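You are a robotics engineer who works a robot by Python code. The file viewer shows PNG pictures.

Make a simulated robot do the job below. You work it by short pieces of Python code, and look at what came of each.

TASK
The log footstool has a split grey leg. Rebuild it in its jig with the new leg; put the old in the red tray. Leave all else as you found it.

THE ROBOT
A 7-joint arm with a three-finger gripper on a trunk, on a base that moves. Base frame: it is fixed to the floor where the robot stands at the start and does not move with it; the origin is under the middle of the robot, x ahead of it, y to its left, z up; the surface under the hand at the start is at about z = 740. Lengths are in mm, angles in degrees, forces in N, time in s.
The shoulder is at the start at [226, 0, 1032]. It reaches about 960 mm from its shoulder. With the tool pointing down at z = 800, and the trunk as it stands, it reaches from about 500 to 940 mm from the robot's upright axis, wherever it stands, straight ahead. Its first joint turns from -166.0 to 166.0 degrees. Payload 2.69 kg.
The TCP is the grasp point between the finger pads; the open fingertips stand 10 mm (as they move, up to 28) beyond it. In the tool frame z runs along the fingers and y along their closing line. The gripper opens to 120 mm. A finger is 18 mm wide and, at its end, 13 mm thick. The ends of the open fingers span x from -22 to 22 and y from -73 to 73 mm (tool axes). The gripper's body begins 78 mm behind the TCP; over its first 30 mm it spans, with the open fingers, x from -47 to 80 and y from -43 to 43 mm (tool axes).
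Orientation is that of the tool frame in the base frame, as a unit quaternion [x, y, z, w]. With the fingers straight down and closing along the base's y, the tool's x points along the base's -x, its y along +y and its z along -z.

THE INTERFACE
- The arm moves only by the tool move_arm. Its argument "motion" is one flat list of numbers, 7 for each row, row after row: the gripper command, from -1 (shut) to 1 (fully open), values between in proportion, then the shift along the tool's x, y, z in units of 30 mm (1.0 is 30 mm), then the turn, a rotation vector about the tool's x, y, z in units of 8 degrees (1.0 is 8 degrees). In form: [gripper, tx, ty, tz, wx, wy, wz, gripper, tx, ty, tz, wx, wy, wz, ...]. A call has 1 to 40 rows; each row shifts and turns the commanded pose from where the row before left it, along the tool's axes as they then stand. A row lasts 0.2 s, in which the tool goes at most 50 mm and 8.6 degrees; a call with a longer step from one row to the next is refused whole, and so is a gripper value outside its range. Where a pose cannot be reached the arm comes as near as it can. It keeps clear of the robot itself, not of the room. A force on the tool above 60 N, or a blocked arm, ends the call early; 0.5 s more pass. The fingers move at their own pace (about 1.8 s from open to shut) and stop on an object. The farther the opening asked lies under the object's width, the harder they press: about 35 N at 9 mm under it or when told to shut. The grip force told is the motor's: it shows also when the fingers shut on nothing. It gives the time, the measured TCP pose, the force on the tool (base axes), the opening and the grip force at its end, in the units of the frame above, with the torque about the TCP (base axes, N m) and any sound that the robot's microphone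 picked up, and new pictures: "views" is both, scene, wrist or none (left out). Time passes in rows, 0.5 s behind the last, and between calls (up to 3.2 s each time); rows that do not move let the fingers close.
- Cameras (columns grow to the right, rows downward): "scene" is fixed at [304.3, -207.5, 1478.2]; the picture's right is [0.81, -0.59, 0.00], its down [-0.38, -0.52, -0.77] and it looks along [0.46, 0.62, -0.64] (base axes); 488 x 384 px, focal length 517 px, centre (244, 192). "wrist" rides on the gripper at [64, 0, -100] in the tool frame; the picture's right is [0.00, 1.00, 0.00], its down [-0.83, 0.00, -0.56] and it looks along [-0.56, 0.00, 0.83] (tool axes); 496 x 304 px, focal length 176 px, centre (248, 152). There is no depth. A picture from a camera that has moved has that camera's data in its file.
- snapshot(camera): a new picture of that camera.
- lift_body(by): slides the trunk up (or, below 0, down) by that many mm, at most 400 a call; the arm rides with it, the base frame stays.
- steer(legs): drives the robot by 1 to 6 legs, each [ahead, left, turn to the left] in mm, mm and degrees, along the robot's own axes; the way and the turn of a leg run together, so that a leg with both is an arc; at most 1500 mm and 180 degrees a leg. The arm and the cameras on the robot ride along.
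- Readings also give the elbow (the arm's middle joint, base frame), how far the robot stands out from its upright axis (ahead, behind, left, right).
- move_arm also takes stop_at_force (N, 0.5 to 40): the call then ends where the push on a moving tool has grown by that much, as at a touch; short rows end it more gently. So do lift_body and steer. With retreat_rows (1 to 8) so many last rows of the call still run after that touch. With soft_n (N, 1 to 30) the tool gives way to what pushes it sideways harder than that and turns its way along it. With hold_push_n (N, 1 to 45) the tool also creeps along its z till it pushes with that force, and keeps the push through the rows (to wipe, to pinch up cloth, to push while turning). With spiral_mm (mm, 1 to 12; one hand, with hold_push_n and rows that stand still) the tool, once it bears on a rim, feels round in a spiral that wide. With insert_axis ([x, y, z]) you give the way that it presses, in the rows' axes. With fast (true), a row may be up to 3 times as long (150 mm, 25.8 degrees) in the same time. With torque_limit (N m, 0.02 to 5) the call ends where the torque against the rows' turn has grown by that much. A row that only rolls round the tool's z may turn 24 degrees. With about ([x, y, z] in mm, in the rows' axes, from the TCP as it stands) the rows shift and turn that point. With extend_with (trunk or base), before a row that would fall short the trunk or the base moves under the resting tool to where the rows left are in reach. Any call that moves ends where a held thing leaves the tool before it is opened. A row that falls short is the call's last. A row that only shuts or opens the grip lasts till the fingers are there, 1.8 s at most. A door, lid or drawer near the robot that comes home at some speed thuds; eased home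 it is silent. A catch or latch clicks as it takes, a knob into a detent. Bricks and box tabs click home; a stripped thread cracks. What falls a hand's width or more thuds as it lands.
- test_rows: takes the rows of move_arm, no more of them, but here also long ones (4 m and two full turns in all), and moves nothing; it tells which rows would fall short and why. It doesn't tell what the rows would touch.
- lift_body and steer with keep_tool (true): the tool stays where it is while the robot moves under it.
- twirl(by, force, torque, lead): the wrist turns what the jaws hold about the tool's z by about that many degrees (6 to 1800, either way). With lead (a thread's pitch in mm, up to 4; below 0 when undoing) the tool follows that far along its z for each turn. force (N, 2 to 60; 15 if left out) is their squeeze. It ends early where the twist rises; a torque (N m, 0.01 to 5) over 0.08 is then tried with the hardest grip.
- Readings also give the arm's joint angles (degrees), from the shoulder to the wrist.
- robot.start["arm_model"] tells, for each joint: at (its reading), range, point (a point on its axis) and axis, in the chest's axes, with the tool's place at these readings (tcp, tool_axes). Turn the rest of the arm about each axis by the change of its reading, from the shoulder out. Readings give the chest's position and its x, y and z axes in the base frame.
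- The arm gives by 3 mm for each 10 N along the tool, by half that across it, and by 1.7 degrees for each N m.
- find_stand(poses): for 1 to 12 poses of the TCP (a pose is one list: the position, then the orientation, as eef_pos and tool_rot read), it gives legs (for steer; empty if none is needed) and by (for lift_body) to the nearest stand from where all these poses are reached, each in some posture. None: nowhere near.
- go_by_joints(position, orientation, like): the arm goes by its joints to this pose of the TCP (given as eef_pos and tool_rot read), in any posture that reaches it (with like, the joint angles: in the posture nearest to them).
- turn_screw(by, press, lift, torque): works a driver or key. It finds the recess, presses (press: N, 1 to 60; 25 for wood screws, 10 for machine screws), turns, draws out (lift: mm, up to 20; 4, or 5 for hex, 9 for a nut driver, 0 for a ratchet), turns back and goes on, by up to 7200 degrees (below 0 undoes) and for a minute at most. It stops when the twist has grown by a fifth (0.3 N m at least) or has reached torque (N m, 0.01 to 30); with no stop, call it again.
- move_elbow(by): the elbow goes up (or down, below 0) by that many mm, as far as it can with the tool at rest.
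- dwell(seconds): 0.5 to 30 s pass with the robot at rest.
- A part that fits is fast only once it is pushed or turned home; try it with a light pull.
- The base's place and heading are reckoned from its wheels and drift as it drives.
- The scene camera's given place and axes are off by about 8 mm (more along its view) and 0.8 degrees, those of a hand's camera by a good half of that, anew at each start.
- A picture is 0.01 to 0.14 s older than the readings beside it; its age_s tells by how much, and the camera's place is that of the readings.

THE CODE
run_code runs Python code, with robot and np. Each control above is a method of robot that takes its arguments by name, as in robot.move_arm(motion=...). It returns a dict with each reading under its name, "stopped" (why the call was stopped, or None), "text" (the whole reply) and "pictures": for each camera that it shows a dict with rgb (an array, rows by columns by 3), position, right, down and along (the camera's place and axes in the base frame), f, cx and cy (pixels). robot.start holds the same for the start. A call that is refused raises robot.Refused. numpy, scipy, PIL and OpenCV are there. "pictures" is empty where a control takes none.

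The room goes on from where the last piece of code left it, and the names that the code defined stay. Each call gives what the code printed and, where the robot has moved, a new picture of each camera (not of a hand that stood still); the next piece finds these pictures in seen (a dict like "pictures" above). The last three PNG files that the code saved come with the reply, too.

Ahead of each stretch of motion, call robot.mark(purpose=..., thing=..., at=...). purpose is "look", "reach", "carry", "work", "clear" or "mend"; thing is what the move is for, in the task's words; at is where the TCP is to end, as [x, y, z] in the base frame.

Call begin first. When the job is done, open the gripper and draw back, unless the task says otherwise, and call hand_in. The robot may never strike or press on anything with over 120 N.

Request:
begin()

```text
The code runs in /workdir/runs/start0.
time_s: 0.0
eef_pos: [649.2, -78.5, 1035.0]
tool_rot: [0.0, 1.0, 0.0, 0.0]
force: [-0.1, -0.2, -0.3]
wrist_torque: [0.0, -0.01, 0.0]
opening: 119.9
grip_force: 0.1
joint angles: [68.3, 110.4, -68.6, 105.6, -63.9, 103.6, -135.7]
elbow: [380.5, -297.0, 1171.8]
trunk travel left (down, up): [-609.0, 4.0]
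robot x, y, heading: [-0.9, -1.9, -0.2]
stands out: [701.0, 306.0, 306.0, 370.0]
chest position: [125.6, -0.1, 1031.7]
chest axes: [[1.0, 0.0, 0.0], [0.0, 1.0, 0.0], [0.0, 0.0, 1.0]]
at 0 s; pictures: scene, wrist
```

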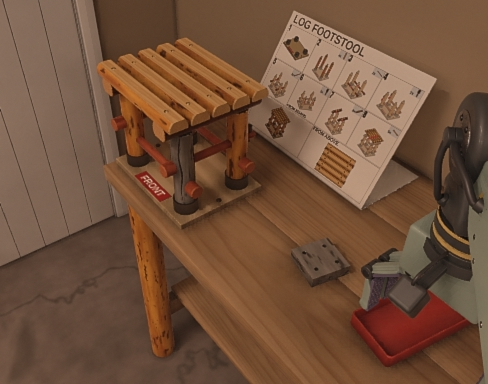

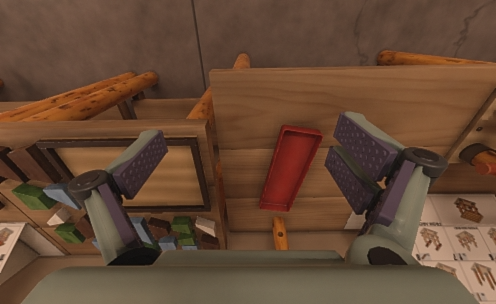

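```python
import numpy as np, cv2
from PIL import Image
print(robot.start.keys())
print(robot.start['arm_model'])
for k,v in robot.start['pictures'].items():
    print(k,{a:b for a,b in v.items() if a!='rgb'})
def save(img,name,scale=3,crop=None):
    im=Image.fromarray(np.asarray(img).astype(np.uint8))
    if crop: im=im.crop(crop)
    im=im.resize((int(im.width*scale),int(im.height*scale)),Image.LANCZOS)
    im.save(name)
S0=robot.start['pictures']['scene'];W0=robot.start['pictures']['wrist']
save(S0['rgb'],'s_stool.png',6,(85,25,285,235))
save(S0['rgb'],'s_sheet.png',6,(240,0,445,215))
save(W0['rgb'],'w0.png',3)
```

```text
dict_keys(['stopped', 'text', 'time_s', 'eef_pos', 'tool_rot', 'force', 'wrist_torque', 'opening', 'grip_force', 'joint angles', 'elbow', 'trunk travel left (down, up)', 'robot x, y, heading', 'stands out', 'chest position', 'chest axes', 'pictures', 'arm_model'])
{'at': [68.33, 110.42, -68.58, 105.55, -63.88, 103.65, -135.71], 'range': [[-164.0, 164.0], [-66.0, 124.0], [-147.0, 147.0], [2.0, 147.0], [-164.0, 164.0], [-115.0, 115.0], [-172.0, 172.0]], 'point': [[100.0, 0.0, 100.0], [100.0, 0.0, 0.0], [137.4, -94.1, 37.7], [253.4, -297.2, 137.7], [353.0, -244.3, 180.0], [523.3, -78.1, 237.8], [523.3, -78.1, 167.8]], 'axis': [[0.0, 0.0, -1.0], [-0.9293, -0.3692, 0.0], [0.346, -0.8709, 0.3489], [-0.4593, 0.167, 0.8724], [0.6954, 0.6787, 0.2362], [-0.6985, 0.7156, 0.0], [0.0002, 0.0002, -1.0]], 'slides': [False, False, False, False, False, False, False], 'tcp': [523.3, -78.1, 2.4], 'tool_axes': [[-1.0, -0.0003, -0.0002], [-0.0003, 1.0, 0.0002], [0.0002, 0.0002, -1.0]]}
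scene {'position': array([ 304.3, -207.5, 1478.2]), 'right': array([ 0.805 , -0.5933,  0.    ]), 'down': array([-0.3806, -0.5164, -0.7671]), 'along': array([ 0.4551,  0.6176, -0.6415]), 'f': 516.7, 'cx': 244.0, 'cy': 192.0, 'age_s': 0.089}
wrist {'position': array([ 585.4,  -77.6, 1136.8]), 'right': array([-4.e-03,  1.e+00,  3.e-04]), 'down': array([0.8309, 0.0032, 0.5564]), 'along': array([ 0.5564,  0.0025, -0.8309]), 'f': 175.6, 'cx': 248.0, 'cy': 152.0, 'age_s': 0.105}
at 0 s; pictures: s_stool.png, s_sheet.png, w0.png
```

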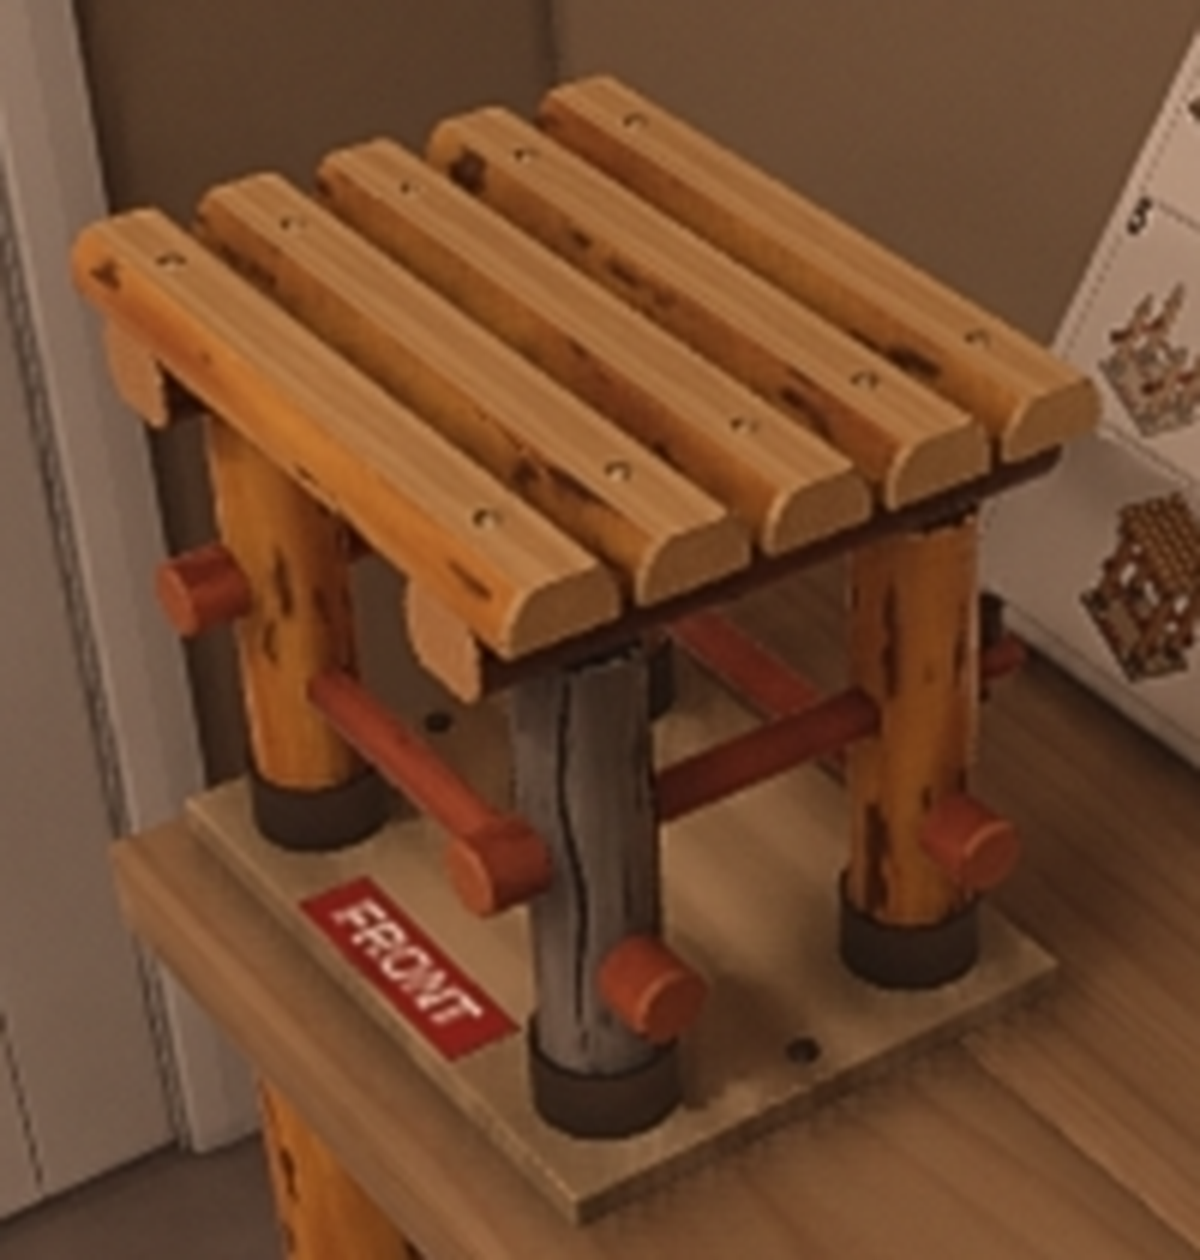

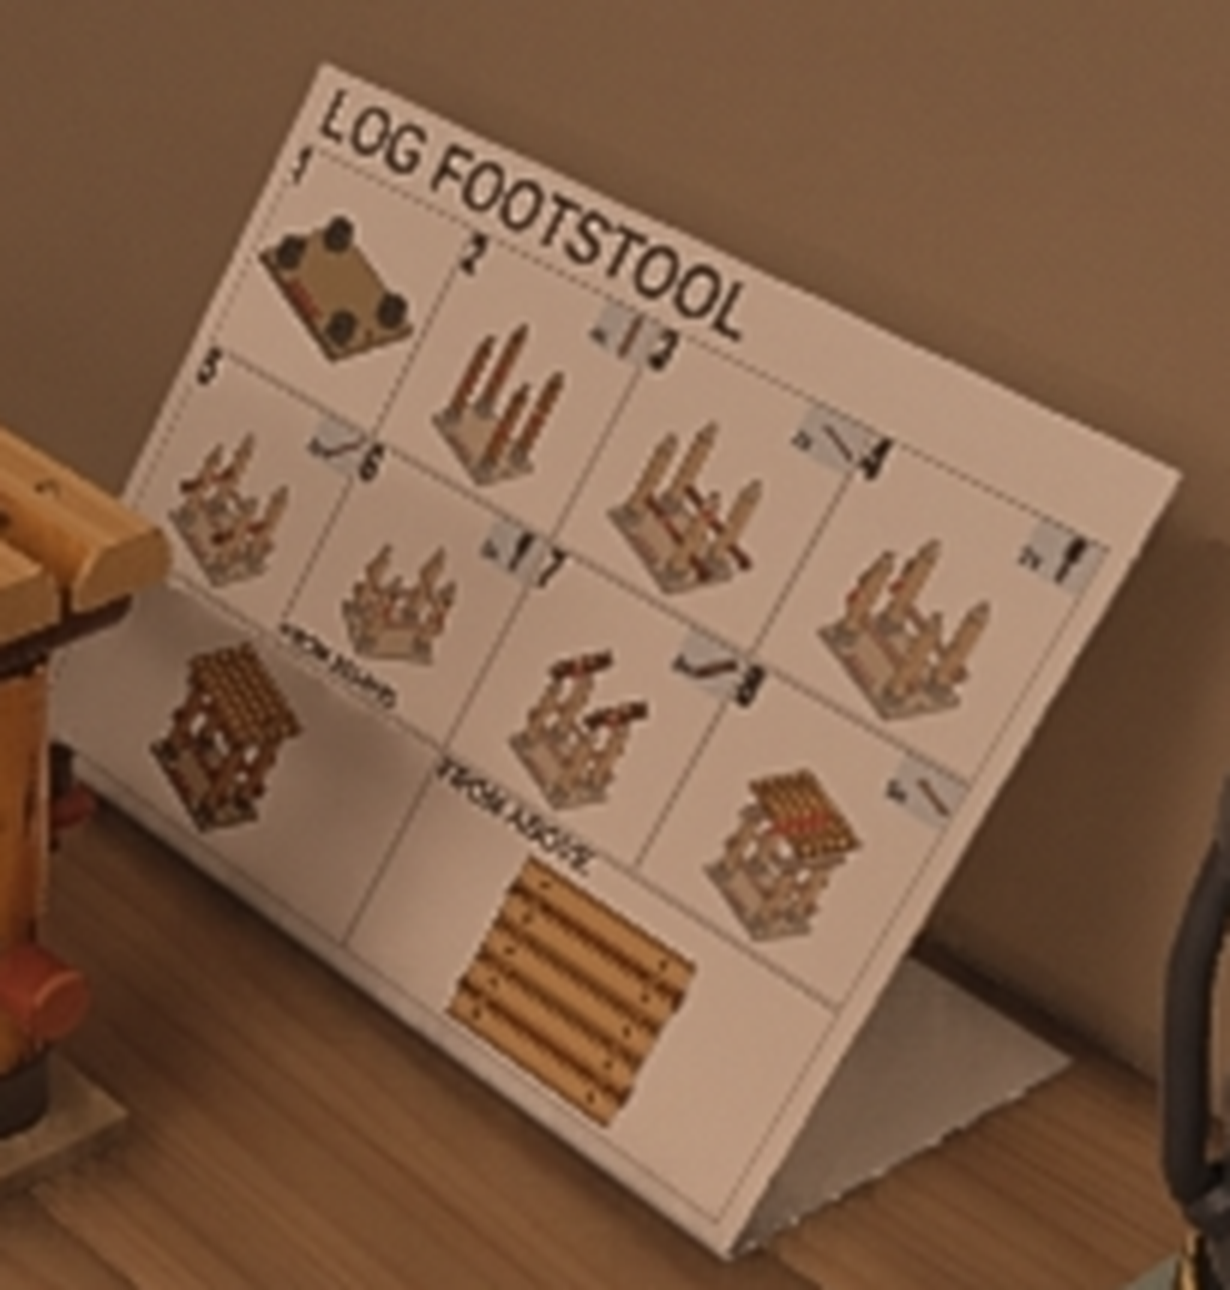

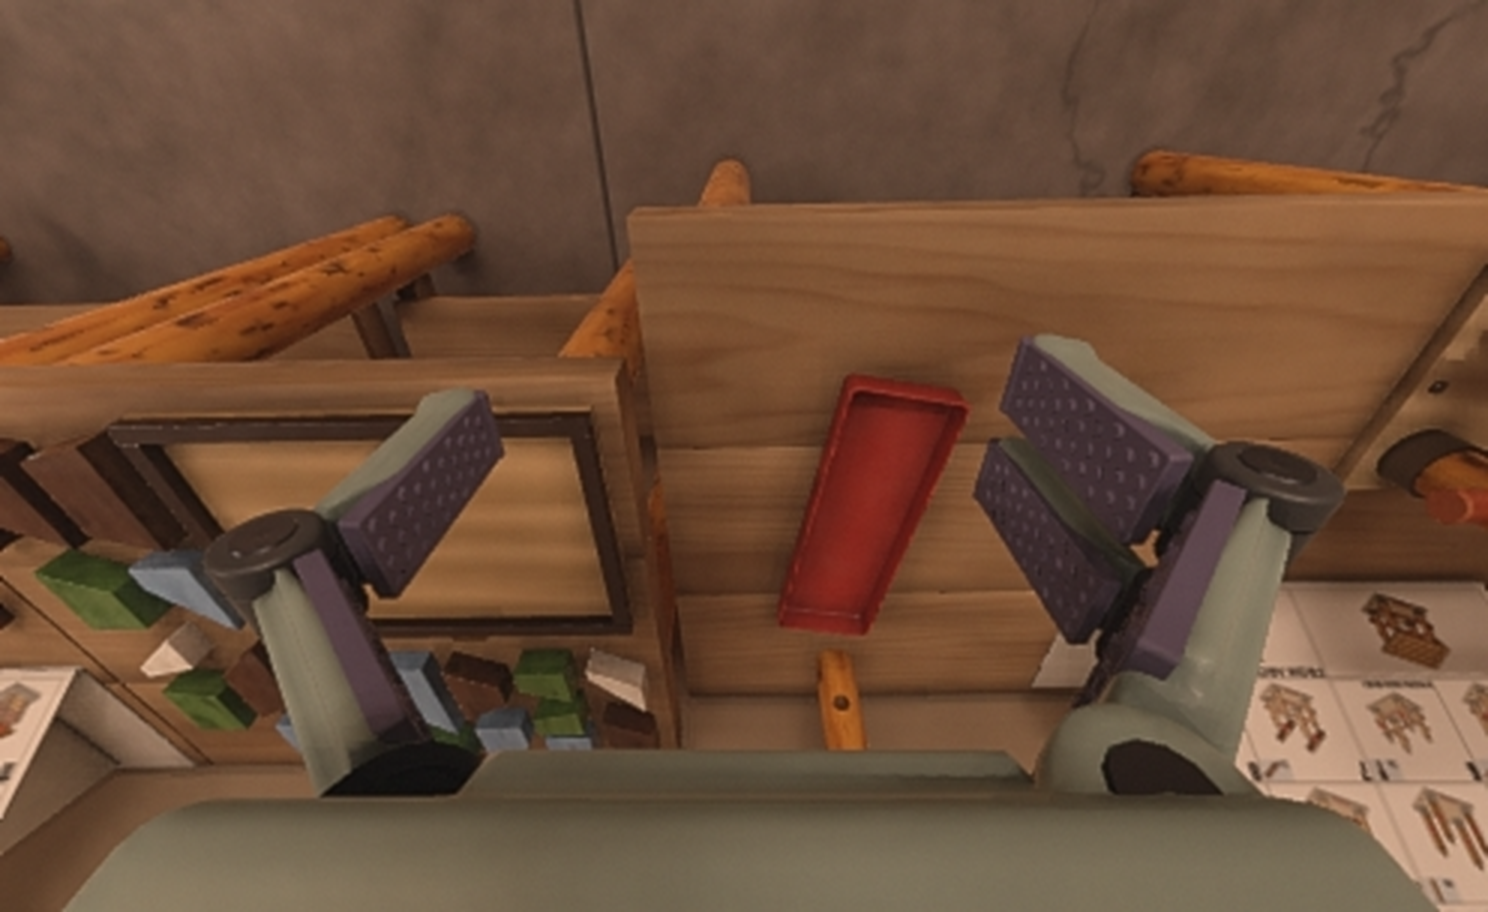

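```python
from scipy.spatial.transform import Rotation as Rot
def ray(P,u,v):
    d=P['along']+P['right']*(u-P['cx'])/P['f']+P['down']*(v-P['cy'])/P['f']
    return np.array(P['position'],float),d/np.linalg.norm(d)
def onz(P,u,v,z):
    o,d=ray(P,u,v); return o+d*(z-o[2])/d[2]
def proj(P,X):
    X=np.asarray(X,float)-P['position']
    zz=X@P['along']
    return np.stack([P['cx']+P['f']*(X@P['right'])/zz,P['cy']+P['f']*(X@P['down'])/zz],-1)
def tri(obs):
    A=np.zeros((3,3));b=np.zeros(3)
    for P,u,v in obs:
        o,d=ray(P,u,v);M=np.eye(3)-np.outer(d,d);A+=M;b+=M@o
    X=np.linalg.solve(A,b)
    return X,[np.round(proj(P,X)-[u,v],1) for P,u,v in obs]
np.set_printoptions(precision=1,suppress=True,linewidth=160)
c=lambda x,y:(85+x/6,25+y/6)
for n,p,z in [('jig FR',c(578,1200),748),('jig BR',c(1055,962),748),('jig FL',c(187,803),748),('table FL',c(115,845),740),('cupFR',c(606,1095),748),('cupBR',c(908,950),748),('cupFL',c(320,812),748)]:
    print(n,onz(S0,*p,z))
for n,p in [('block',(312,287)),('block',(351,270)),('block',(291,254)),('tray',(388,366)),('tray',(352,325)),('sheet',(361,209)),('sheet',(418,176)),('sheet',(250,130)),('edge',(250,384))]:
    print(n,onz(S0,*p,740))
for n,p in [('tray',(283,126)),('tray',(322,131)),('tray',(260,208)),('tray',(289,211)),('leg',(278,218)),('tabl',(210,70)),('tabl',(495,65)),('tabl',(228,232)),('tabl',(345,230))]:
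    print(n,onz(W0,*p,745))
save(S0['rgb'],'a.png',6,(280,220,488,384))
save(W0['rgb'],'b.png',8,(240,190,340,260))
save(W0['rgb'],'c.png',8,(400,70,496,290))
```

```text
jig FR [656.6 486.8 748. ]
jig BR [866.4 491.9 748. ]
jig FL [650.  775.8 748. ]
table FL [618.5 777.7 740. ]
cupFR [692.5 527.3 748. ]
cupBR [826.5 530.2 748. ]
cupFL [689.7 739.  748. ]
block [767.5 211.9 740. ]
block [854.4 198.8 740. ]
block [790.  297.4 740. ]
tray [756.6  20.9 740. ]
tray [766.6 109.9 740. ]
sheet [996.1 308.7 740. ]
sheet [1186.2  310.9  740. ]
sheet [989.6 696.2 740. ]
edge [561.7 126.2 740. ]
tray [771.    8.8 745. ]
tray [784.2 107.3 745. ]
tray [1077.7  -34.5  745. ]
tray [1093.3   66.6  745. ]
leg [1132.4   32.4  745. ]
tabl [ 646.2 -155.   745. ]
tabl [634.7 420.9 745. ]
tabl [1220.1 -152.2  745. ]
tabl [1205.3  295.9  745. ]
at 0 s; pictures: a.png, b.png, c.png
```

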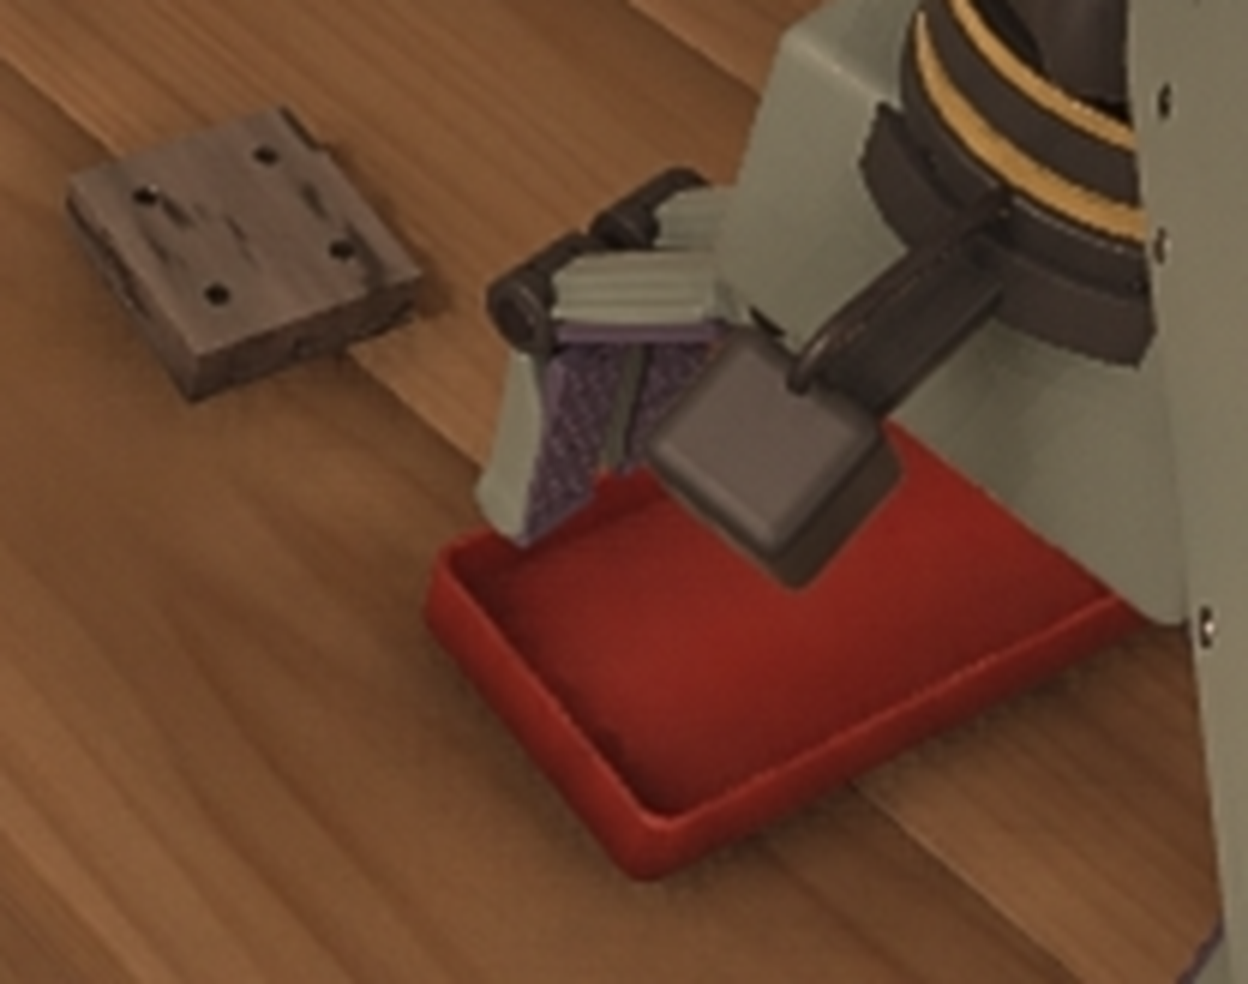

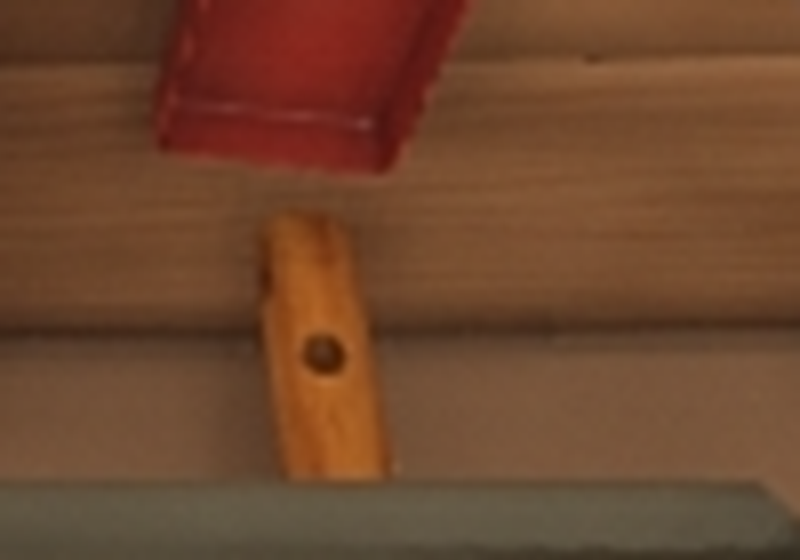

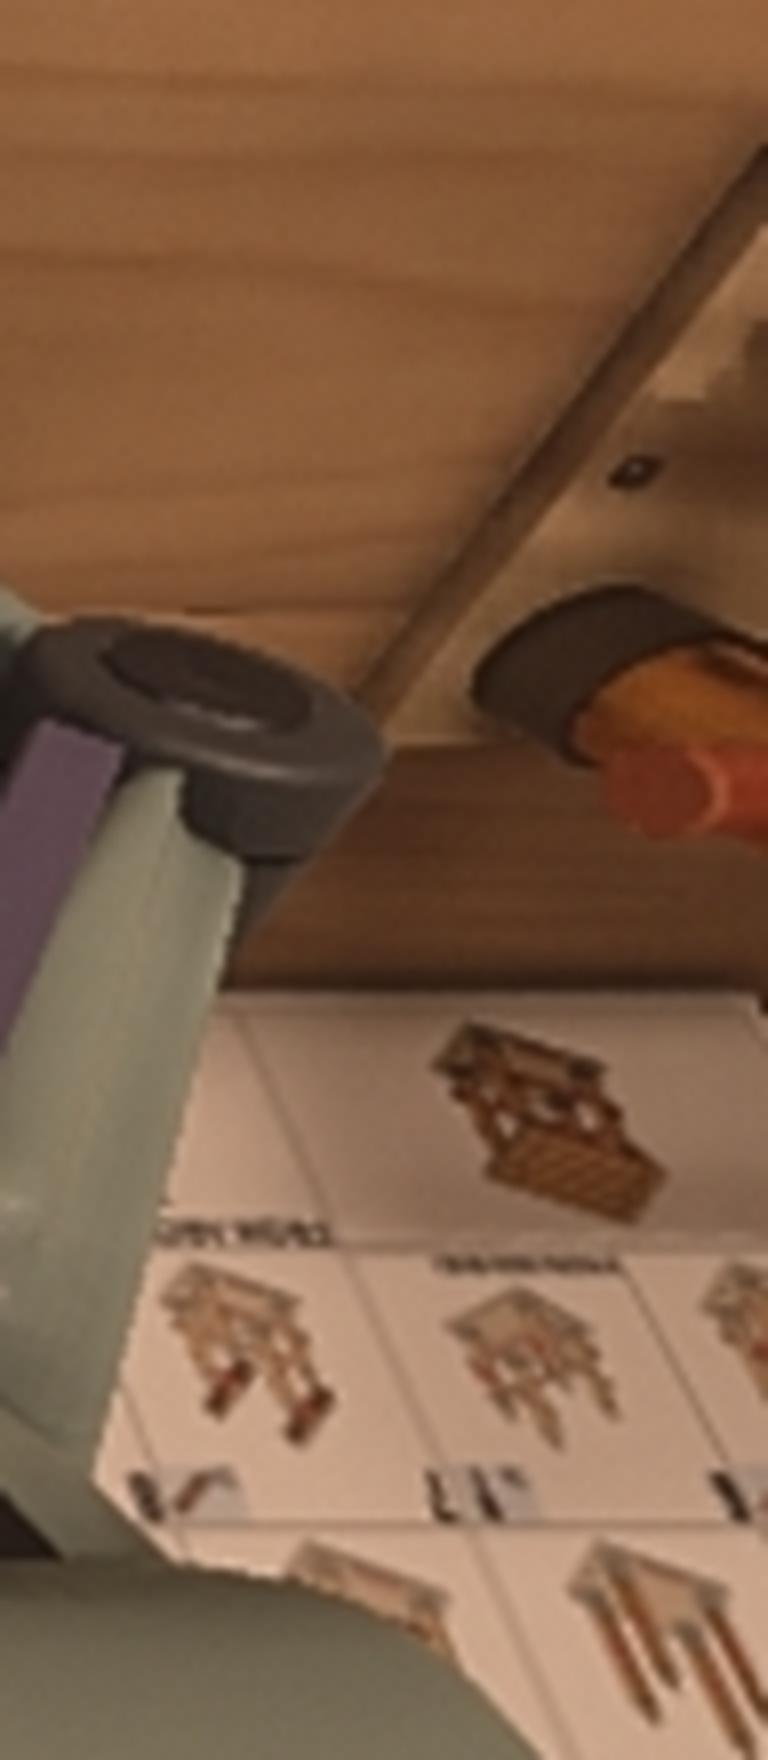

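```python
def onplane(P,u,v,ax,val):
    o,d=ray(P,u,v); return o+d*(val-o[ax])/d[ax]
print('low head face FR',onplane(S0,*c(675,1000),0,692))
print('low head face BR',onplane(S0,*c(990,853),0,826))
print('up head face FR',onplane(S0,*c(472,880),1,527))
print('up head face FL',onplane(S0,*c(176,600),1,739))
print('up rung tip',onplane(S0,*c(1020,650),1,530))
print('pin top',onplane(S0,*c(992,598),1,530),'pin bottom',onplane(S0,*c(985,697),1,530))
for p in [(487,517),(618,470),(745,424),(866,379),(978,337)]: print('peg R',onplane(S0,*c(*p),1,528))
for p in [(171,260),(291,222),(410,187),(524,154),(635,121)]: print('peg L',onplane(S0,*c(*p),1,740))
print('grey top',onplane(S0,*c(590,665),0,680))
print('bearer front',onplane(S0,*c(445,640),1,527))
for p in [(0,266),(112,222)]: print('door',onz(S0,*p,0))
print('tleg',onz(S0,163,352,0))
print('shelf',onplane(S0,175,290,0,680))
print('sheet top',onplane(S0,437,79,1,309),onplane(S0,294,11,1,697))
save(S0['rgb'],'a.png',14,(160,70,280,140))
save(S0['rgb'],'b.png',14,(160,130,280,230))
```

```text
low head face FR [692.  472.2 829.2]
low head face BR [826.  479.3 824.8]
up head face FR [651.3 527.  863.3]
up head face FL [647.8 739.  862.6]
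up rung tip [877.2 530.  862.1]
pin top [864.3 530.  888.8] pin bottom [861.6 530.  848.1]
peg R [671.6 528.  991.3]
peg R [717.8 528.  991.5]
peg R [764.6 528.  991.9]
peg R [811.2 528.  992.6]
peg R [856.1 528.  993.5]
peg L [668.9 740.  991.3]
peg L [714.7 740.  992.2]
peg L [761.7 740.  992.2]
peg L [808.4 740.  991.9]
peg L [855.8 740.  992. ]
grey top [680.  487.3 956.5]
bearer front [652.3 527.  955.3]
door [ 344.5 1413.2    0. ]
door [ 794.2 1385.2    0. ]
tleg [659.2 718.6   0. ]
shelf [680.  609.5 404.6]
sheet top [1155.8  309.   997.4] [1117.6  697.  1023.2]
at 0 s; pictures: a.png, b.png
```

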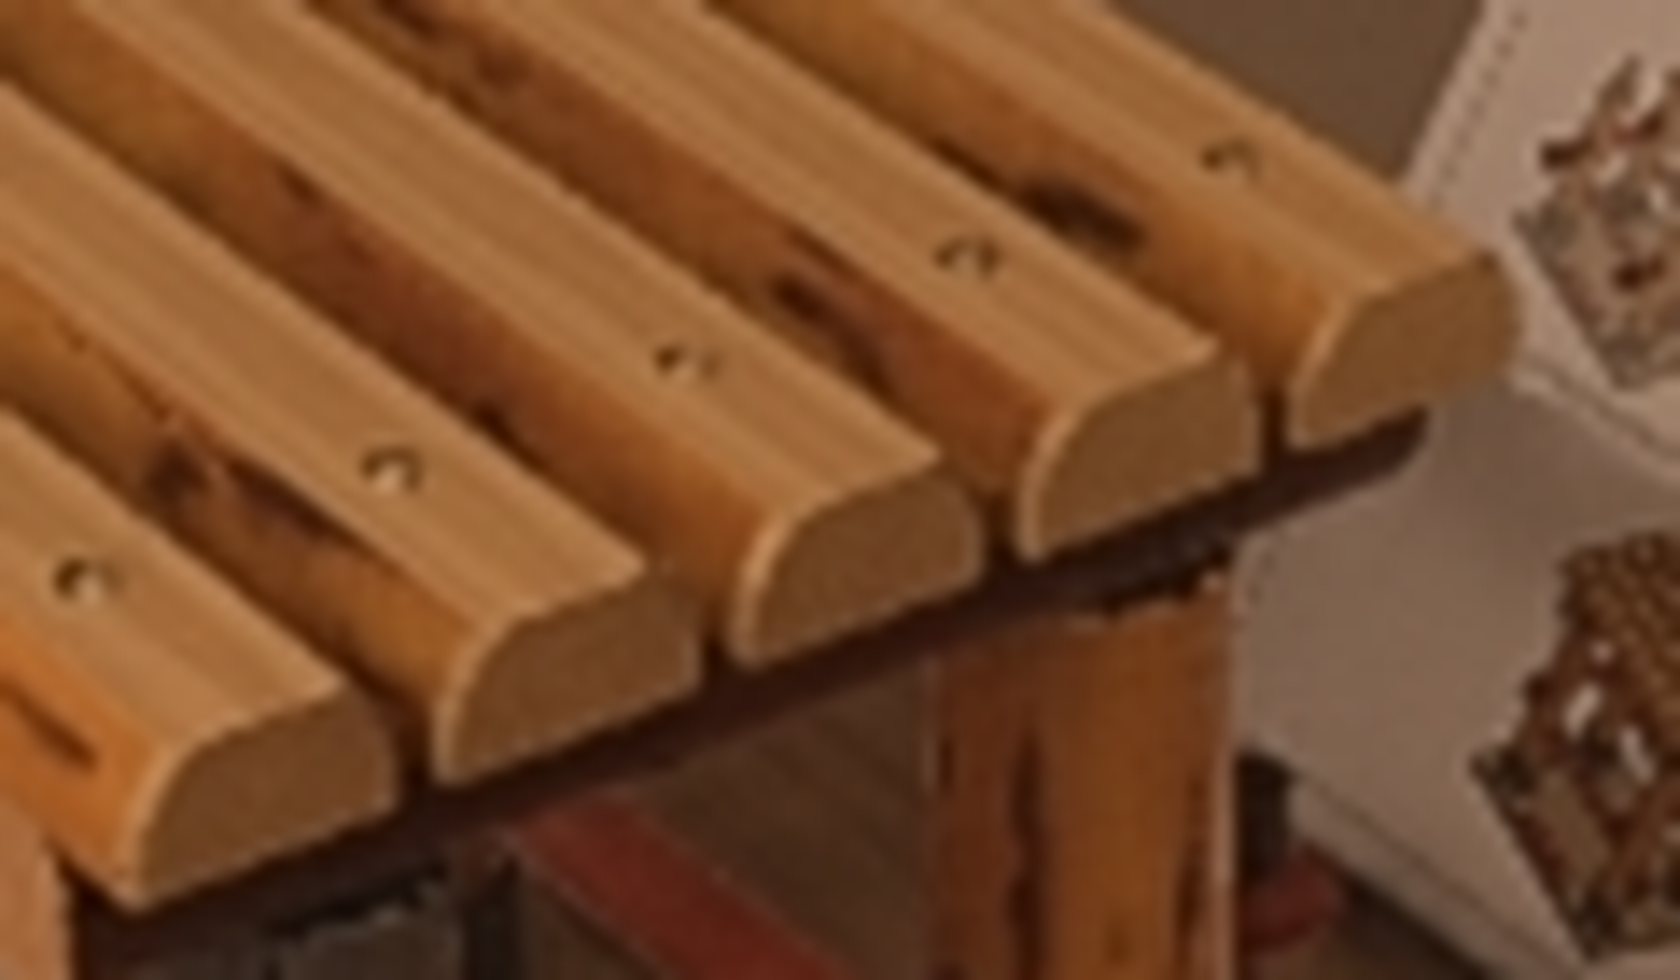

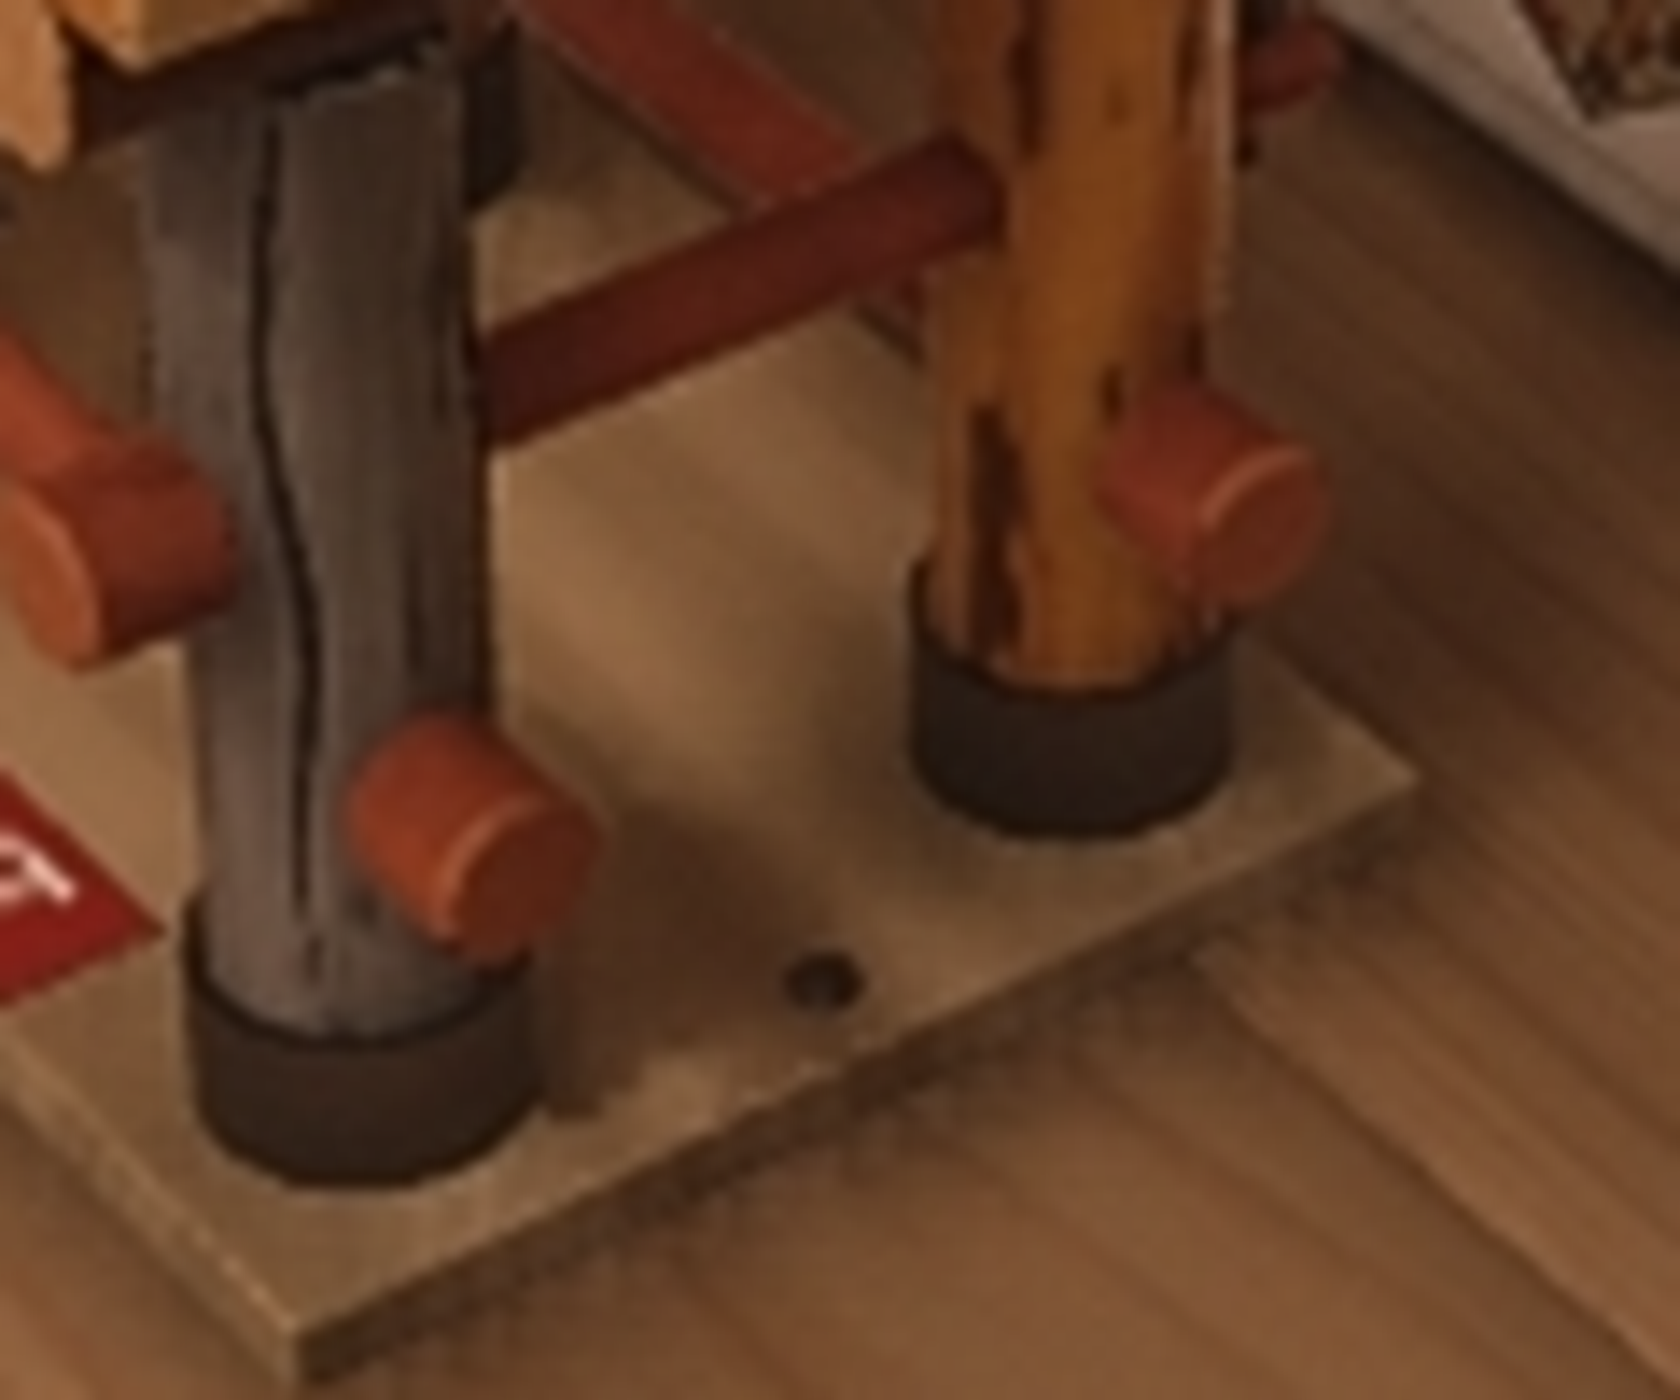

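```python
c2=lambda x,y:(160+x/14,70+y/14)
c3=lambda x,y:(160+x/14,130+y/14)
y_end=onz(S0,*c2(520,622),992)[1]; print(y_end, onz(S0,*c2(645,572),992))
for p in [(437,790),(432,730),(470,655),(510,622),(650,570),(695,610),(703,680),(730,675),(722,620),(808,510),(945,462),(985,520),(985,575)]:
    print(p,onplane(S0,*c2(*p),1,y_end))
print('left ends',onz(S0,*c(152,208),992),onz(S0,*c(110,222),992),onz(S0,*c(608,76),992))
for p in [(298,1335),(1415,777)]: print(onz(S0,*c3(*p),752))
print(onz(S0,*c3(298,1385),740))
# sizes
def width(p,q,X):
    zz=(np.array(X)-S0['position'])@S0['along']
    return np.hypot(p[0]-q[0],p[1]-q[1])/14*zz/S0['f']
print('leg',width((165,450),(485,430),(692,527,850)),'cup',width((190,1050),(540,1030),(692,527,760)),'head',width((445,960),(580,800),(692,480,825)),'shaft',width((700,235),(742,335),(760,528,862)))

AM=robot.start['arm_model']
q_at=np.array(AM['at']);PT=np.array(AM['point']);AX=np.array(AM['axis']);AX/=np.linalg.norm(AX,axis=1)[:,None]
RNG=np.array(AM['range']);TCP0=np.array(AM['tcp']);TA=np.array(AM['tool_axes']).T
def fk(q):
    R=np.eye(3);t=np.zeros(3);pts=[];axs=[]
    for i in range(7):
        pts.append(R@PT[i]+t);axs.append(R@AX[i])
        Ri=Rot.from_rotvec(AX[i]*np.radians(q[i]-q_at[i])).as_matrix()
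        t=R@(PT[i]-Ri@PT[i])+t;R=R@Ri
    return R@TCP0+t,R@TA,np.array(pts),np.array(axs)
print(fk(np.zeros(7)))
```

```text
484.3195224772229 [729.6 485.1 992. ]
(437, 790) [696.1 484.3 972. ]
(432, 730) [696.  484.3 981.1]
(470, 655) [702.4 484.3 989.9]
(510, 622) [708.6 484.3 992.5]
(650, 570) [729.9 484.3 992.6]
(695, 610) [736.4 484.3 984.3]
(703, 680) [737.1 484.3 973.4]
(730, 675) [741.3 484.3 972.6]
(722, 620) [740.5 484.3 981.3]
(808, 510) [754.5 484.3 992.8]
(945, 462) [776.3 484.3 992.5]
(985, 520) [782.5 484.3 981.5]
(985, 575) [782.3 484.3 973.1]
left ends [680.5 779.4 992. ] [663.9 778.  992. ] [869.  780.6 992. ]
[654.1 482.2 752. ]
[863.4 487.3 752. ]
[654.3 484.5 740. ]
leg 45.78840435941138 cup 52.86308341406152 head 29.520551741375304 shaft 15.847313960235407
(array([ 100. ,   -0. , -955.4]), array([[-1.,  0., -0.],
       [ 0.,  1., -0.],
       [ 0., -0., -1.]]), array([[ 100. ,    0. ,  100. ],
       [ 100. ,    0. ,    0. ],
       [ 100. ,    0. , -108.1],
       [ 135.3,   -0. , -360. ],
       [ 100. ,   -0. , -475.1],
       [ 100. ,    0. , -720. ],
       [ 100. ,   -0. , -790. ]]), array([[ 0.,  0., -1.],
       [-0., -1.,  0.],
       [ 0.,  0., -1.],
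       [-0., -1., -0.],
       [ 0.,  0., -1.],
       [-0., -1.,  0.],
       [-0., -0., -1.]]))
at 0 s; pictures: none, as the robot has not moved
```

```python
def unit(v): v=np.array(v,float); return v/np.linalg.norm(v)
def frame(z,x):
    z=unit(z);x=np.array(x,float);x=unit(x-z*(x@z));return np.stack([x,np.cross(z,x),z],1)
sd=lambda a:np.sin(np.radians(a));cd=lambda a:np.cos(np.radians(a))
def Rz(a): return Rot.from_euler('z',a,degrees=True).as_matrix()
def Ry(a): return Rot.from_euler('y',a,degrees=True).as_matrix()
def Rx(a): return Rot.from_euler('x',a,degrees=True).as_matrix()
def quat(R): return Rot.from_matrix(R).as_quat().tolist()
LU=np.hypot(35.3,360);OFF=np.degrees(np.arctan2(35.3,360))
P0,R00,PTS0,AXS0=fk(np.zeros(7))
def ik_all(p,R,n=72):
    # p,R in chest frame; returns list of (q,elbow)
    S=np.array([100.,0,0]);W=p-R[:,2]*235.4;d=np.linalg.norm(W-S)
    if d>2*LU-3: return []
    bend=2*np.degrees(np.arccos(d/2/LU));q4=bend+2*OFF
    if q4>147: return []
    R4=Ry(-q4);E0=np.array([35.3,0,-360]);W0_=E0+R4@np.array([-35.3,0,-360])
    u0=unit(W0_);v0=unit(E0-u0*(E0@u0));F0=np.stack([u0,v0,np.cross(u0,v0)],1)
    u=unit(W-S);a=unit(np.array([0,0,1.])-u*u[2]);b=np.cross(u,a);out=[]
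    for ps in np.arange(n)*360/n:
        v=a*cd(ps)+b*sd(ps);R3=np.stack([u,v,np.cross(u,v)],1)@F0.T
        e=Rot.from_matrix(R3).as_euler('ZYZ',degrees=True)
        Rw=(R3@R4).T@R@R00.T;w=Rot.from_matrix(Rw).as_euler('ZYZ',degrees=True)
        wr=lambda t:(t+180)%360-180
        for e_ in (e,np.array([wr(e[0]+180),-e[1],wr(e[2]+180)])):
            for w_ in (w,np.array([wr(w[0]+180),-w[1],wr(w[2]+180)])):
                q=np.r_[-e_,q4,-w_]
                if np.all(q>RNG[:,0])&np.all(q<RNG[:,1]): out.append((q,S+R3@E0,ps))
    return out
sol=ik_all(TCP0,TA);print(len(sol),min(sol,key=lambda s:np.abs(s[0]-q_at).max()))
def tochest(p,R,st,h=1032):
    Rb=Rz(st[2]);return Rb.T@(np.array(p,float)-[st[0],st[1],0])-[126,0,h],Rb.T@R
poses={
 'slat1':([668,633,1015],frame([sd(17),0,-cd(17)],[0,-1,0])),
 'slat5':([855,633,1015],frame([sd(17),0,-cd(17)],[0,-1,0])),
 'pinR':([862,530,905],frame([-sd(15),0,-cd(15)],[1,0,0])),
 'pinL':([690,790,865],frame([0,-sd(30),-cd(30)],[0,1,0])),
 'up0':([645,527,875],frame([sd(45),0,-cd(45)],[0,0,1])),
 'up1':([425,527,875],frame([sd(45),0,-cd(45)],[0,0,1])),
 'up1ax':([425,527,863],frame([1,0,0],[0,0,1])),
 'lo0':([692,475,838],frame([0,sd(45),-cd(45)],[0,0,1])),
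 'lo1':([692,165,838],frame([0,sd(45),-cd(45)],[0,0,1])),
 'lo1ax':([692,165,825],frame([0,1,0],[0,0,1])),
 'new45':([1150,35,920],frame([sd(45)*cd(20),-sd(45)*sd(20),-cd(45)],[0,0,1])),
 'newdn':([1150,35,960],frame([0,0,-1],[-1,0,0])),
 'Z1':([675,5,780],frame([sd(17),0,-cd(17)],[0,-1,0])),
 'Z2':([675,320,780],frame([sd(17),0,-cd(17)],[0,-1,0])),
}
def nfree(p,R,st):
    pc,Rc=tochest(p,R,st);k=0
    W=pc-Rc[:,2]*235
    for q,E,ps in ik_all(pc,Rc,36):
        Eb=E+[126,0,1032]
        if Eb[2]<850: continue
        pts=[E,(E+W)/2,W,(W+pc)/2]
        if any((a[0]<40 and abs(a[1])<210) for a in pts): continue
        k+=1
    return k
print(list(poses))
for st in [(150,250,0),(150,330,0),(200,250,0),(250,250,0),(200,300,-20),(150,350,-30),(200,350,-30),(250,350,-45),(250,100,45),(200,150,30),(100,300,0)]:
    print(st,[nfree(*poses[k],st) for k in poses])
```

```text
28 (array([  68.5,  110.7,  -68.8,  105.6,  -63.7,  103.4, -135.9]), array([ 252.6, -297. ,  139.1]), np.float64(85.0))
['slat1', 'slat5', 'pinR', 'pinL', 'up0', 'up1', 'up1ax', 'lo0', 'lo1', 'lo1ax', 'new45', 'newdn', 'Z1', 'Z2']
(150, 250, 0) [18, 22, 19, 0, 12, 1, 0, 20, 21, 10, 55, 0, 28, 0]
(150, 330, 0) [18, 20, 22, 22, 0, 0, 0, 20, 21, 14, 55, 0, 32, 0]
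(200, 250, 0) [18, 16, 22, 15, 4, 1, 0, 15, 24, 9, 52, 0, 26, 0]
(250, 250, 0) [16, 15, 20, 13, 4, 2, 0, 0, 20, 10, 48, 0, 26, 0]
(200, 300, -20) [16, 18, 20, 0, 4, 1, 0, 12, 24, 10, 57, 0, 28, 0]
(150, 350, -30) [18, 28, 20, 0, 6, 0, 0, 24, 19, 11, 54, 0, 32, 28]
(200, 350, -30) [12, 18, 21, 0, 4, 0, 0, 20, 22, 10, 53, 0, 28, 0]
(250, 350, -45) [6, 22, 19, 0, 4, 0, 0, 15, 20, 10, 50, 0, 0, 0]
(250, 100, 45) [18, 16, 20, 18, 14, 17, 7, 20, 12, 6, 56, 0, 12, 0]
(200, 150, 30) [18, 16, 20, 18, 13, 1, 4, 20, 23, 10, 56, 0, 22, 0]
(100, 300, 0) [18, 24, 23, 20, 22, 0, 0, 23, 19, 13, 49, 0, 32, 30]
at 0 s; pictures: none, as the robot has not moved
```

```python
def ik_fast(p,R,n=36):
    S=np.array([100.,0,0]);W=p-R[:,2]*235.4;d=np.linalg.norm(W-S)
    if d>2*LU-3 or d<1: return None
    bend=2*np.degrees(np.arccos(d/2/LU));q4=bend+2*OFF
    if q4>147: return None
    c_,s_=cd(q4),sd(q4);R4=np.array([[c_,0,-s_],[0,1,0],[s_,0,c_]]);E0=np.array([35.3,0,-360]);W0_=E0+R4@np.array([-35.3,0,-360])
    u0=unit(W0_);v0=unit(E0-u0*(E0@u0));F0=np.stack([u0,v0,np.cross(u0,v0)],1)
    u=unit(W-S);a=unit(np.array([0,0,1.])-u*u[2]);b=np.cross(u,a)
    ps=np.arange(n)*360/n;v=cd(ps)[:,None]*a+sd(ps)[:,None]*b
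    R3=np.stack([np.tile(u,(n,1)),v,np.cross(u,v)],2)@F0.T
    def zyz(M): return np.degrees(np.stack([np.arctan2(M[:,1,2],M[:,0,2]),np.arccos(np.clip(M[:,2,2],-1,1)),np.arctan2(M[:,2,1],-M[:,2,0])],1))
    wr=lambda t:(t+180)%360-180
    flip=lambda e:np.stack([wr(e[:,0]+180),-e[:,1],wr(e[:,2]+180)],1)
    e=flip(zyz(R3));w=zyz(np.transpose(R3@R4,(0,2,1))@R@R00.T)
    Q=np.concatenate([np.c_[-e,np.full(n,q4),-ww] for ww in (flip(w),w)])
    E=np.tile(S+R3@E0,(2,1));marg=np.minimum(Q-RNG[:,0],RNG[:,1]-Q).min(1)
    return Q,E,marg,W,np.tile(ps,2)
def best(p,R,st,h=1032,ret=False):
    pc,Rc=tochest(p,R,st,h);r=ik_fast(pc,Rc)
    if r is None: return -99
    Q,E,m,W,ps=r;m=m.copy()
    m[E[:,2]+h<880]=-50
    for a in (E,(E+W)/2,np.tile(W,(len(E),1)),np.tile((W+pc)/2,(len(E),1))):
        m[(a[:,0]<40)&(np.abs(a[:,1])<220)]=-50
    m[Q[:,5]<0]=-60   # keep the present wrist branch
    if ret: return Q[m.argmax()],E[m.argmax()],m.max()
    return m.max()
poses['up1b']=([425,527,880],frame([sd(25),0,-cd(25)],[0,0,1]))
keys=['slat1','slat5','pinR','pinL','up0','up1','lo0','lo1','new45','Z1','Z2']
res=[]
for x in range(0,301,50):
  for y in range(-50,651,50):
    for hd in range(-60,91,15):
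        m=[best(*poses[k],(x,y,hd)) for k in keys]
        res.append((min(m),np.sort(m)[1],(x,y,hd),np.round(m)))
res.sort(key=lambda r:-r[0]);print(keys)
for r in res[:12]: print(r[2],r[3])
res.sort(key=lambda r:-r[1]);print()
for r in res[:15]: print(r[2],r[3])
```

```text
['slat1', 'slat5', 'pinR', 'pinL', 'up0', 'up1', 'lo0', 'lo1', 'new45', 'Z1', 'Z2']
(0, -50, -60) [-99. -99. -99. -99. -99. -99. -99.  47. -99.  32. -99.]
(0, -50, -45) [-99. -99. -99. -99. -99. -99. -99.  50. -99.  36.  38.]
(0, -50, -30) [-99. -99. -99. -99. -99.  30.  47.  48. -99.  32.  38.]
(0, -50, -15) [-99. -99. -99. -99.  44.  33.  53.  40. -99.  24.  37.]
(0, -50, 0) [-99. -99. -99. -99.  45.  37.  51.  37. -99.  20.  36.]
(0, -50, 15) [-99. -99. -99. -99.  47.  45.  50.  38. -99.  21.  36.]
(0, -50, 30) [-99. -99. -99. -99.  48.  36.  50.  44. -99.  26.  36.]
(0, -50, 45) [ 20. -99. -99. -99.  48.  29.  50.  43. -99.  35.  36.]
(0, -50, 60) [ 20. -99. -99. -99.  48.  25.  49.  39. -99.  36.  36.]
(0, -50, 75) [-99. -99. -99. -99.  48.  25.  46.  36. -99.  35.  36.]
(0, -50, 90) [-99. -99. -99. -99.  50.  30.  35.  27. -99.  36.  37.]
(0, 0, -60) [-99. -99. -99. -99. -99. -99. -99.  48. -99.  34.  28.]

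(200, 0, 60) [ 20.  21.  16. -99.  17.  11.  22.  19.  40.  14.   8.]
(150, 50, 45) [ 20.  21.  16. -99.  15.   9.  22.  30.  40.  16.   8.]
(100, 100, 30) [ 20.  21.  15. -99.  16.   8.  25.  33.  31.  18.  10.]
(100, 150, 0) [ 19.  21.  16. -99.  24.   7.  23.  22.  41.   8.  10.]
(100, 100, 15) [ 20.  21.  15. -99.  23.   6.  24.  24.  42.  10.  10.]
(100, 250, -15) [ 20.  21.  16. -99.  18.   6.  22.  27.  40.  13.   8.]
(150, 50, 30) [ 19.  21.  16. -99.  21.  18.  19.  20.  40.   6.   6.]
(100, 150, 15) [ 20.  21.  15. -99.  15.   5.  21.  29.  39.  14.   7.]
(100, 200, 0) [ 20.  21.  16. -99.  16.   5.  20.  27.  39.  12.   6.]
(150, 300, -30) [ 20.  21.  17. -99.  11.   4.  17.  22.  40.   8.   4.]
(150, 250, -30) [ 19.  21.  17. -99.  11.   7.  21.  18.  40.   4.   8.]
(100, 350, -30) [ 20.  21.  16. -99.  12.   3.  24.  35.  27.  21.   9.]
(200, 0, 45) [ 19.  21.  17. -99.  20.  19.  16.  17.  41.   3.   4.]
(300, 50, 60) [ 20.  20.  19.   6.   3.   8.   3.   5.  37.   7. -99.]
(200, 50, 60) [ 20.  21.  16. -99.   9.   2.  20.  11.  38.  19.   5.]
at 0 s; pictures: none, as the robot has not moved
```

```python
alts={
 'slat1':[poses['slat1']],
 'slat5':[poses['slat5']],
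 'pinR':[poses['pinR']],
 'pinL':[([690,787,868],frame([0,-sd(24),-cd(24)],[0,1,0]))],
 'up':[[([645-d,527,882],frame([sd(t),0,-cd(t)],[-1,0,0])) for d in (0,110,220)] for t in (10,25,45)],
 'lo':[[([692,475-d,843],frame([0,sd(t),-cd(t)],[0,-1,0])) for d in (0,150,310)] for t in (25,45)],
 'new':[([1150-22*sd(t),35,925],frame([sd(t)*cd(20),-sd(t)*sd(20),-cd(t)],[0,0,1])) for t in (45,60)],
 'Z1':[([700,5,780],frame([sd(17),0,-cd(17)],[0,-1,0]))],
 'Z2':[([700,320,780],frame([sd(17),0,-cd(17)],[0,-1,0]))],
 'Z3':[([850,400,780],frame([0,0,-1],[-1,0,0]))],
 'Z5':[([930,290,780],frame([sd(17),0,-cd(17)],[0,-1,0]))],
}
def score(k,st):
    o=[]
    for a in alts[k]:
        if isinstance(a,list): o.append(min(best(*b,st) for b in a))
        else: o.append(best(*a,st))
    return o
res=[]
for sx in range(220,521,30):
  for sy in range(150,451,30):
    if np.hypot(sx-690,sy-885)>725: continue
    for hd in range(-60,91,15):
        st=(round(sx-226*cd(hd)),round(sy-226*sd(hd)),hd)
        if st[0]>290: continue
        m=[score(k,st) for k in alts];mm=[max(a) for a in m]
        res.append((min(mm[:7]),np.sort(mm[:7])[1],min(mm[:6]),st,(sx,sy),[np.round(a).astype(int).tolist() for a in m]))
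print(list(alts))
res.sort(key=lambda r:-r[0])
for r in res[:14]: print(*r[3:])
print()
res.sort(key=lambda r:-r[2])
for r in res[:8]: print(*r[3:])
```

```text
['slat1', 'slat5', 'pinR', 'pinL', 'up', 'lo', 'new', 'Z1', 'Z2', 'Z3', 'Z5']
(182, 298, -15) (400, 240) [[20], [20], [18], [13], [5, 4, 3], [4, 5], [38, 28], [10], [-99], [27], [36]]
(152, 298, -15) (370, 240) [[20], [20], [16], [9], [5, 4, 3], [9, 10], [39, 30], [14], [0], [27], [36]]
(287, 44, 60) (400, 240) [[20], [20], [18], [13], [5, 4, 3], [4, 5], [38, 28], [10], [-99], [27], [36]]
(257, 44, 60) (370, 240) [[20], [20], [16], [9], [5, 4, 3], [9, 8], [39, 30], [14], [0], [27], [36]]
(240, 80, 45) (400, 240) [[20], [20], [18], [13], [5, 4, 3], [4, 5], [38, 28], [10], [-99], [27], [36]]
(210, 80, 45) (370, 240) [[20], [20], [16], [9], [5, 4, 3], [9, 10], [39, 30], [14], [0], [27], [36]]
(174, 240, 0) (400, 240) [[20], [20], [18], [13], [5, 4, 3], [4, 5], [38, 28], [10], [-99], [27], [36]]
(204, 127, 30) (400, 240) [[20], [20], [18], [13], [5, 4, 3], [4, 5], [38, 28], [10], [-99], [27], [36]]
(204, 353, -30) (400, 240) [[18], [20], [18], [13], [5, -50, -50], [4, 5], [38, 28], [10], [-99], [27], [36]]
(174, 353, -30) (370, 240) [[20], [20], [16], [9], [5, 4, -50], [9, 10], [39, 30], [14], [0], [27], [36]]
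(174, 127, 30) (370, 240) [[20], [20], [16], [9], [5, 4, 3], [9, 10], [39, 30], [14], [0], [27], [36]]
(144, 240, 0) (370, 240) [[20], [20], [16], [9], [5, 4, 3], [9, 10], [39, 30], [14], [0], [27], [36]]
(182, 182, 15) (400, 240) [[20], [20], [18], [14], [5, 4, 3], [4, 5], [37, 28], [10], [-99], [27], [36]]
(152, 182, 15) (370, 240) [[20], [20], [16], [9], [4, 4, 3], [9, 10], [39, 30], [14], [0], [27], [36]]

(182, 298, -15) (400, 240) [[20], [20], [18], [13], [5, 4, 3], [4, 5], [38, 28], [10], [-99], [27], [36]]
(152, 298, -15) (370, 240) [[20], [20], [16], [9], [5, 4, 3], [9, 10], [39, 30], [14], [0], [27], [36]]
(287, 44, 60) (400, 240) [[20], [20], [18], [13], [5, 4, 3], [4, 5], [38, 28], [10], [-99], [27], [36]]
(257, 44, 60) (370, 240) [[20], [20], [16], [9], [5, 4, 3], [9, 8], [39, 30], [14], [0], [27], [36]]
(240, 80, 45) (400, 240) [[20], [20], [18], [13], [5, 4, 3], [4, 5], [38, 28], [10], [-99], [27], [36]]
(210, 80, 45) (370, 240) [[20], [20], [16], [9], [5, 4, 3], [9, 10], [39, 30], [14], [0], [27], [36]]
(174, 240, 0) (400, 240) [[20], [20], [18], [13], [5, 4, 3], [4, 5], [38, 28], [10], [-99], [27], [36]]
(204, 127, 30) (400, 240) [[20], [20], [18], [13], [5, 4, 3], [4, 5], [38, 28], [10], [-99], [27], [36]]
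at 0 s; pictures: none, as the robot has not moved
```

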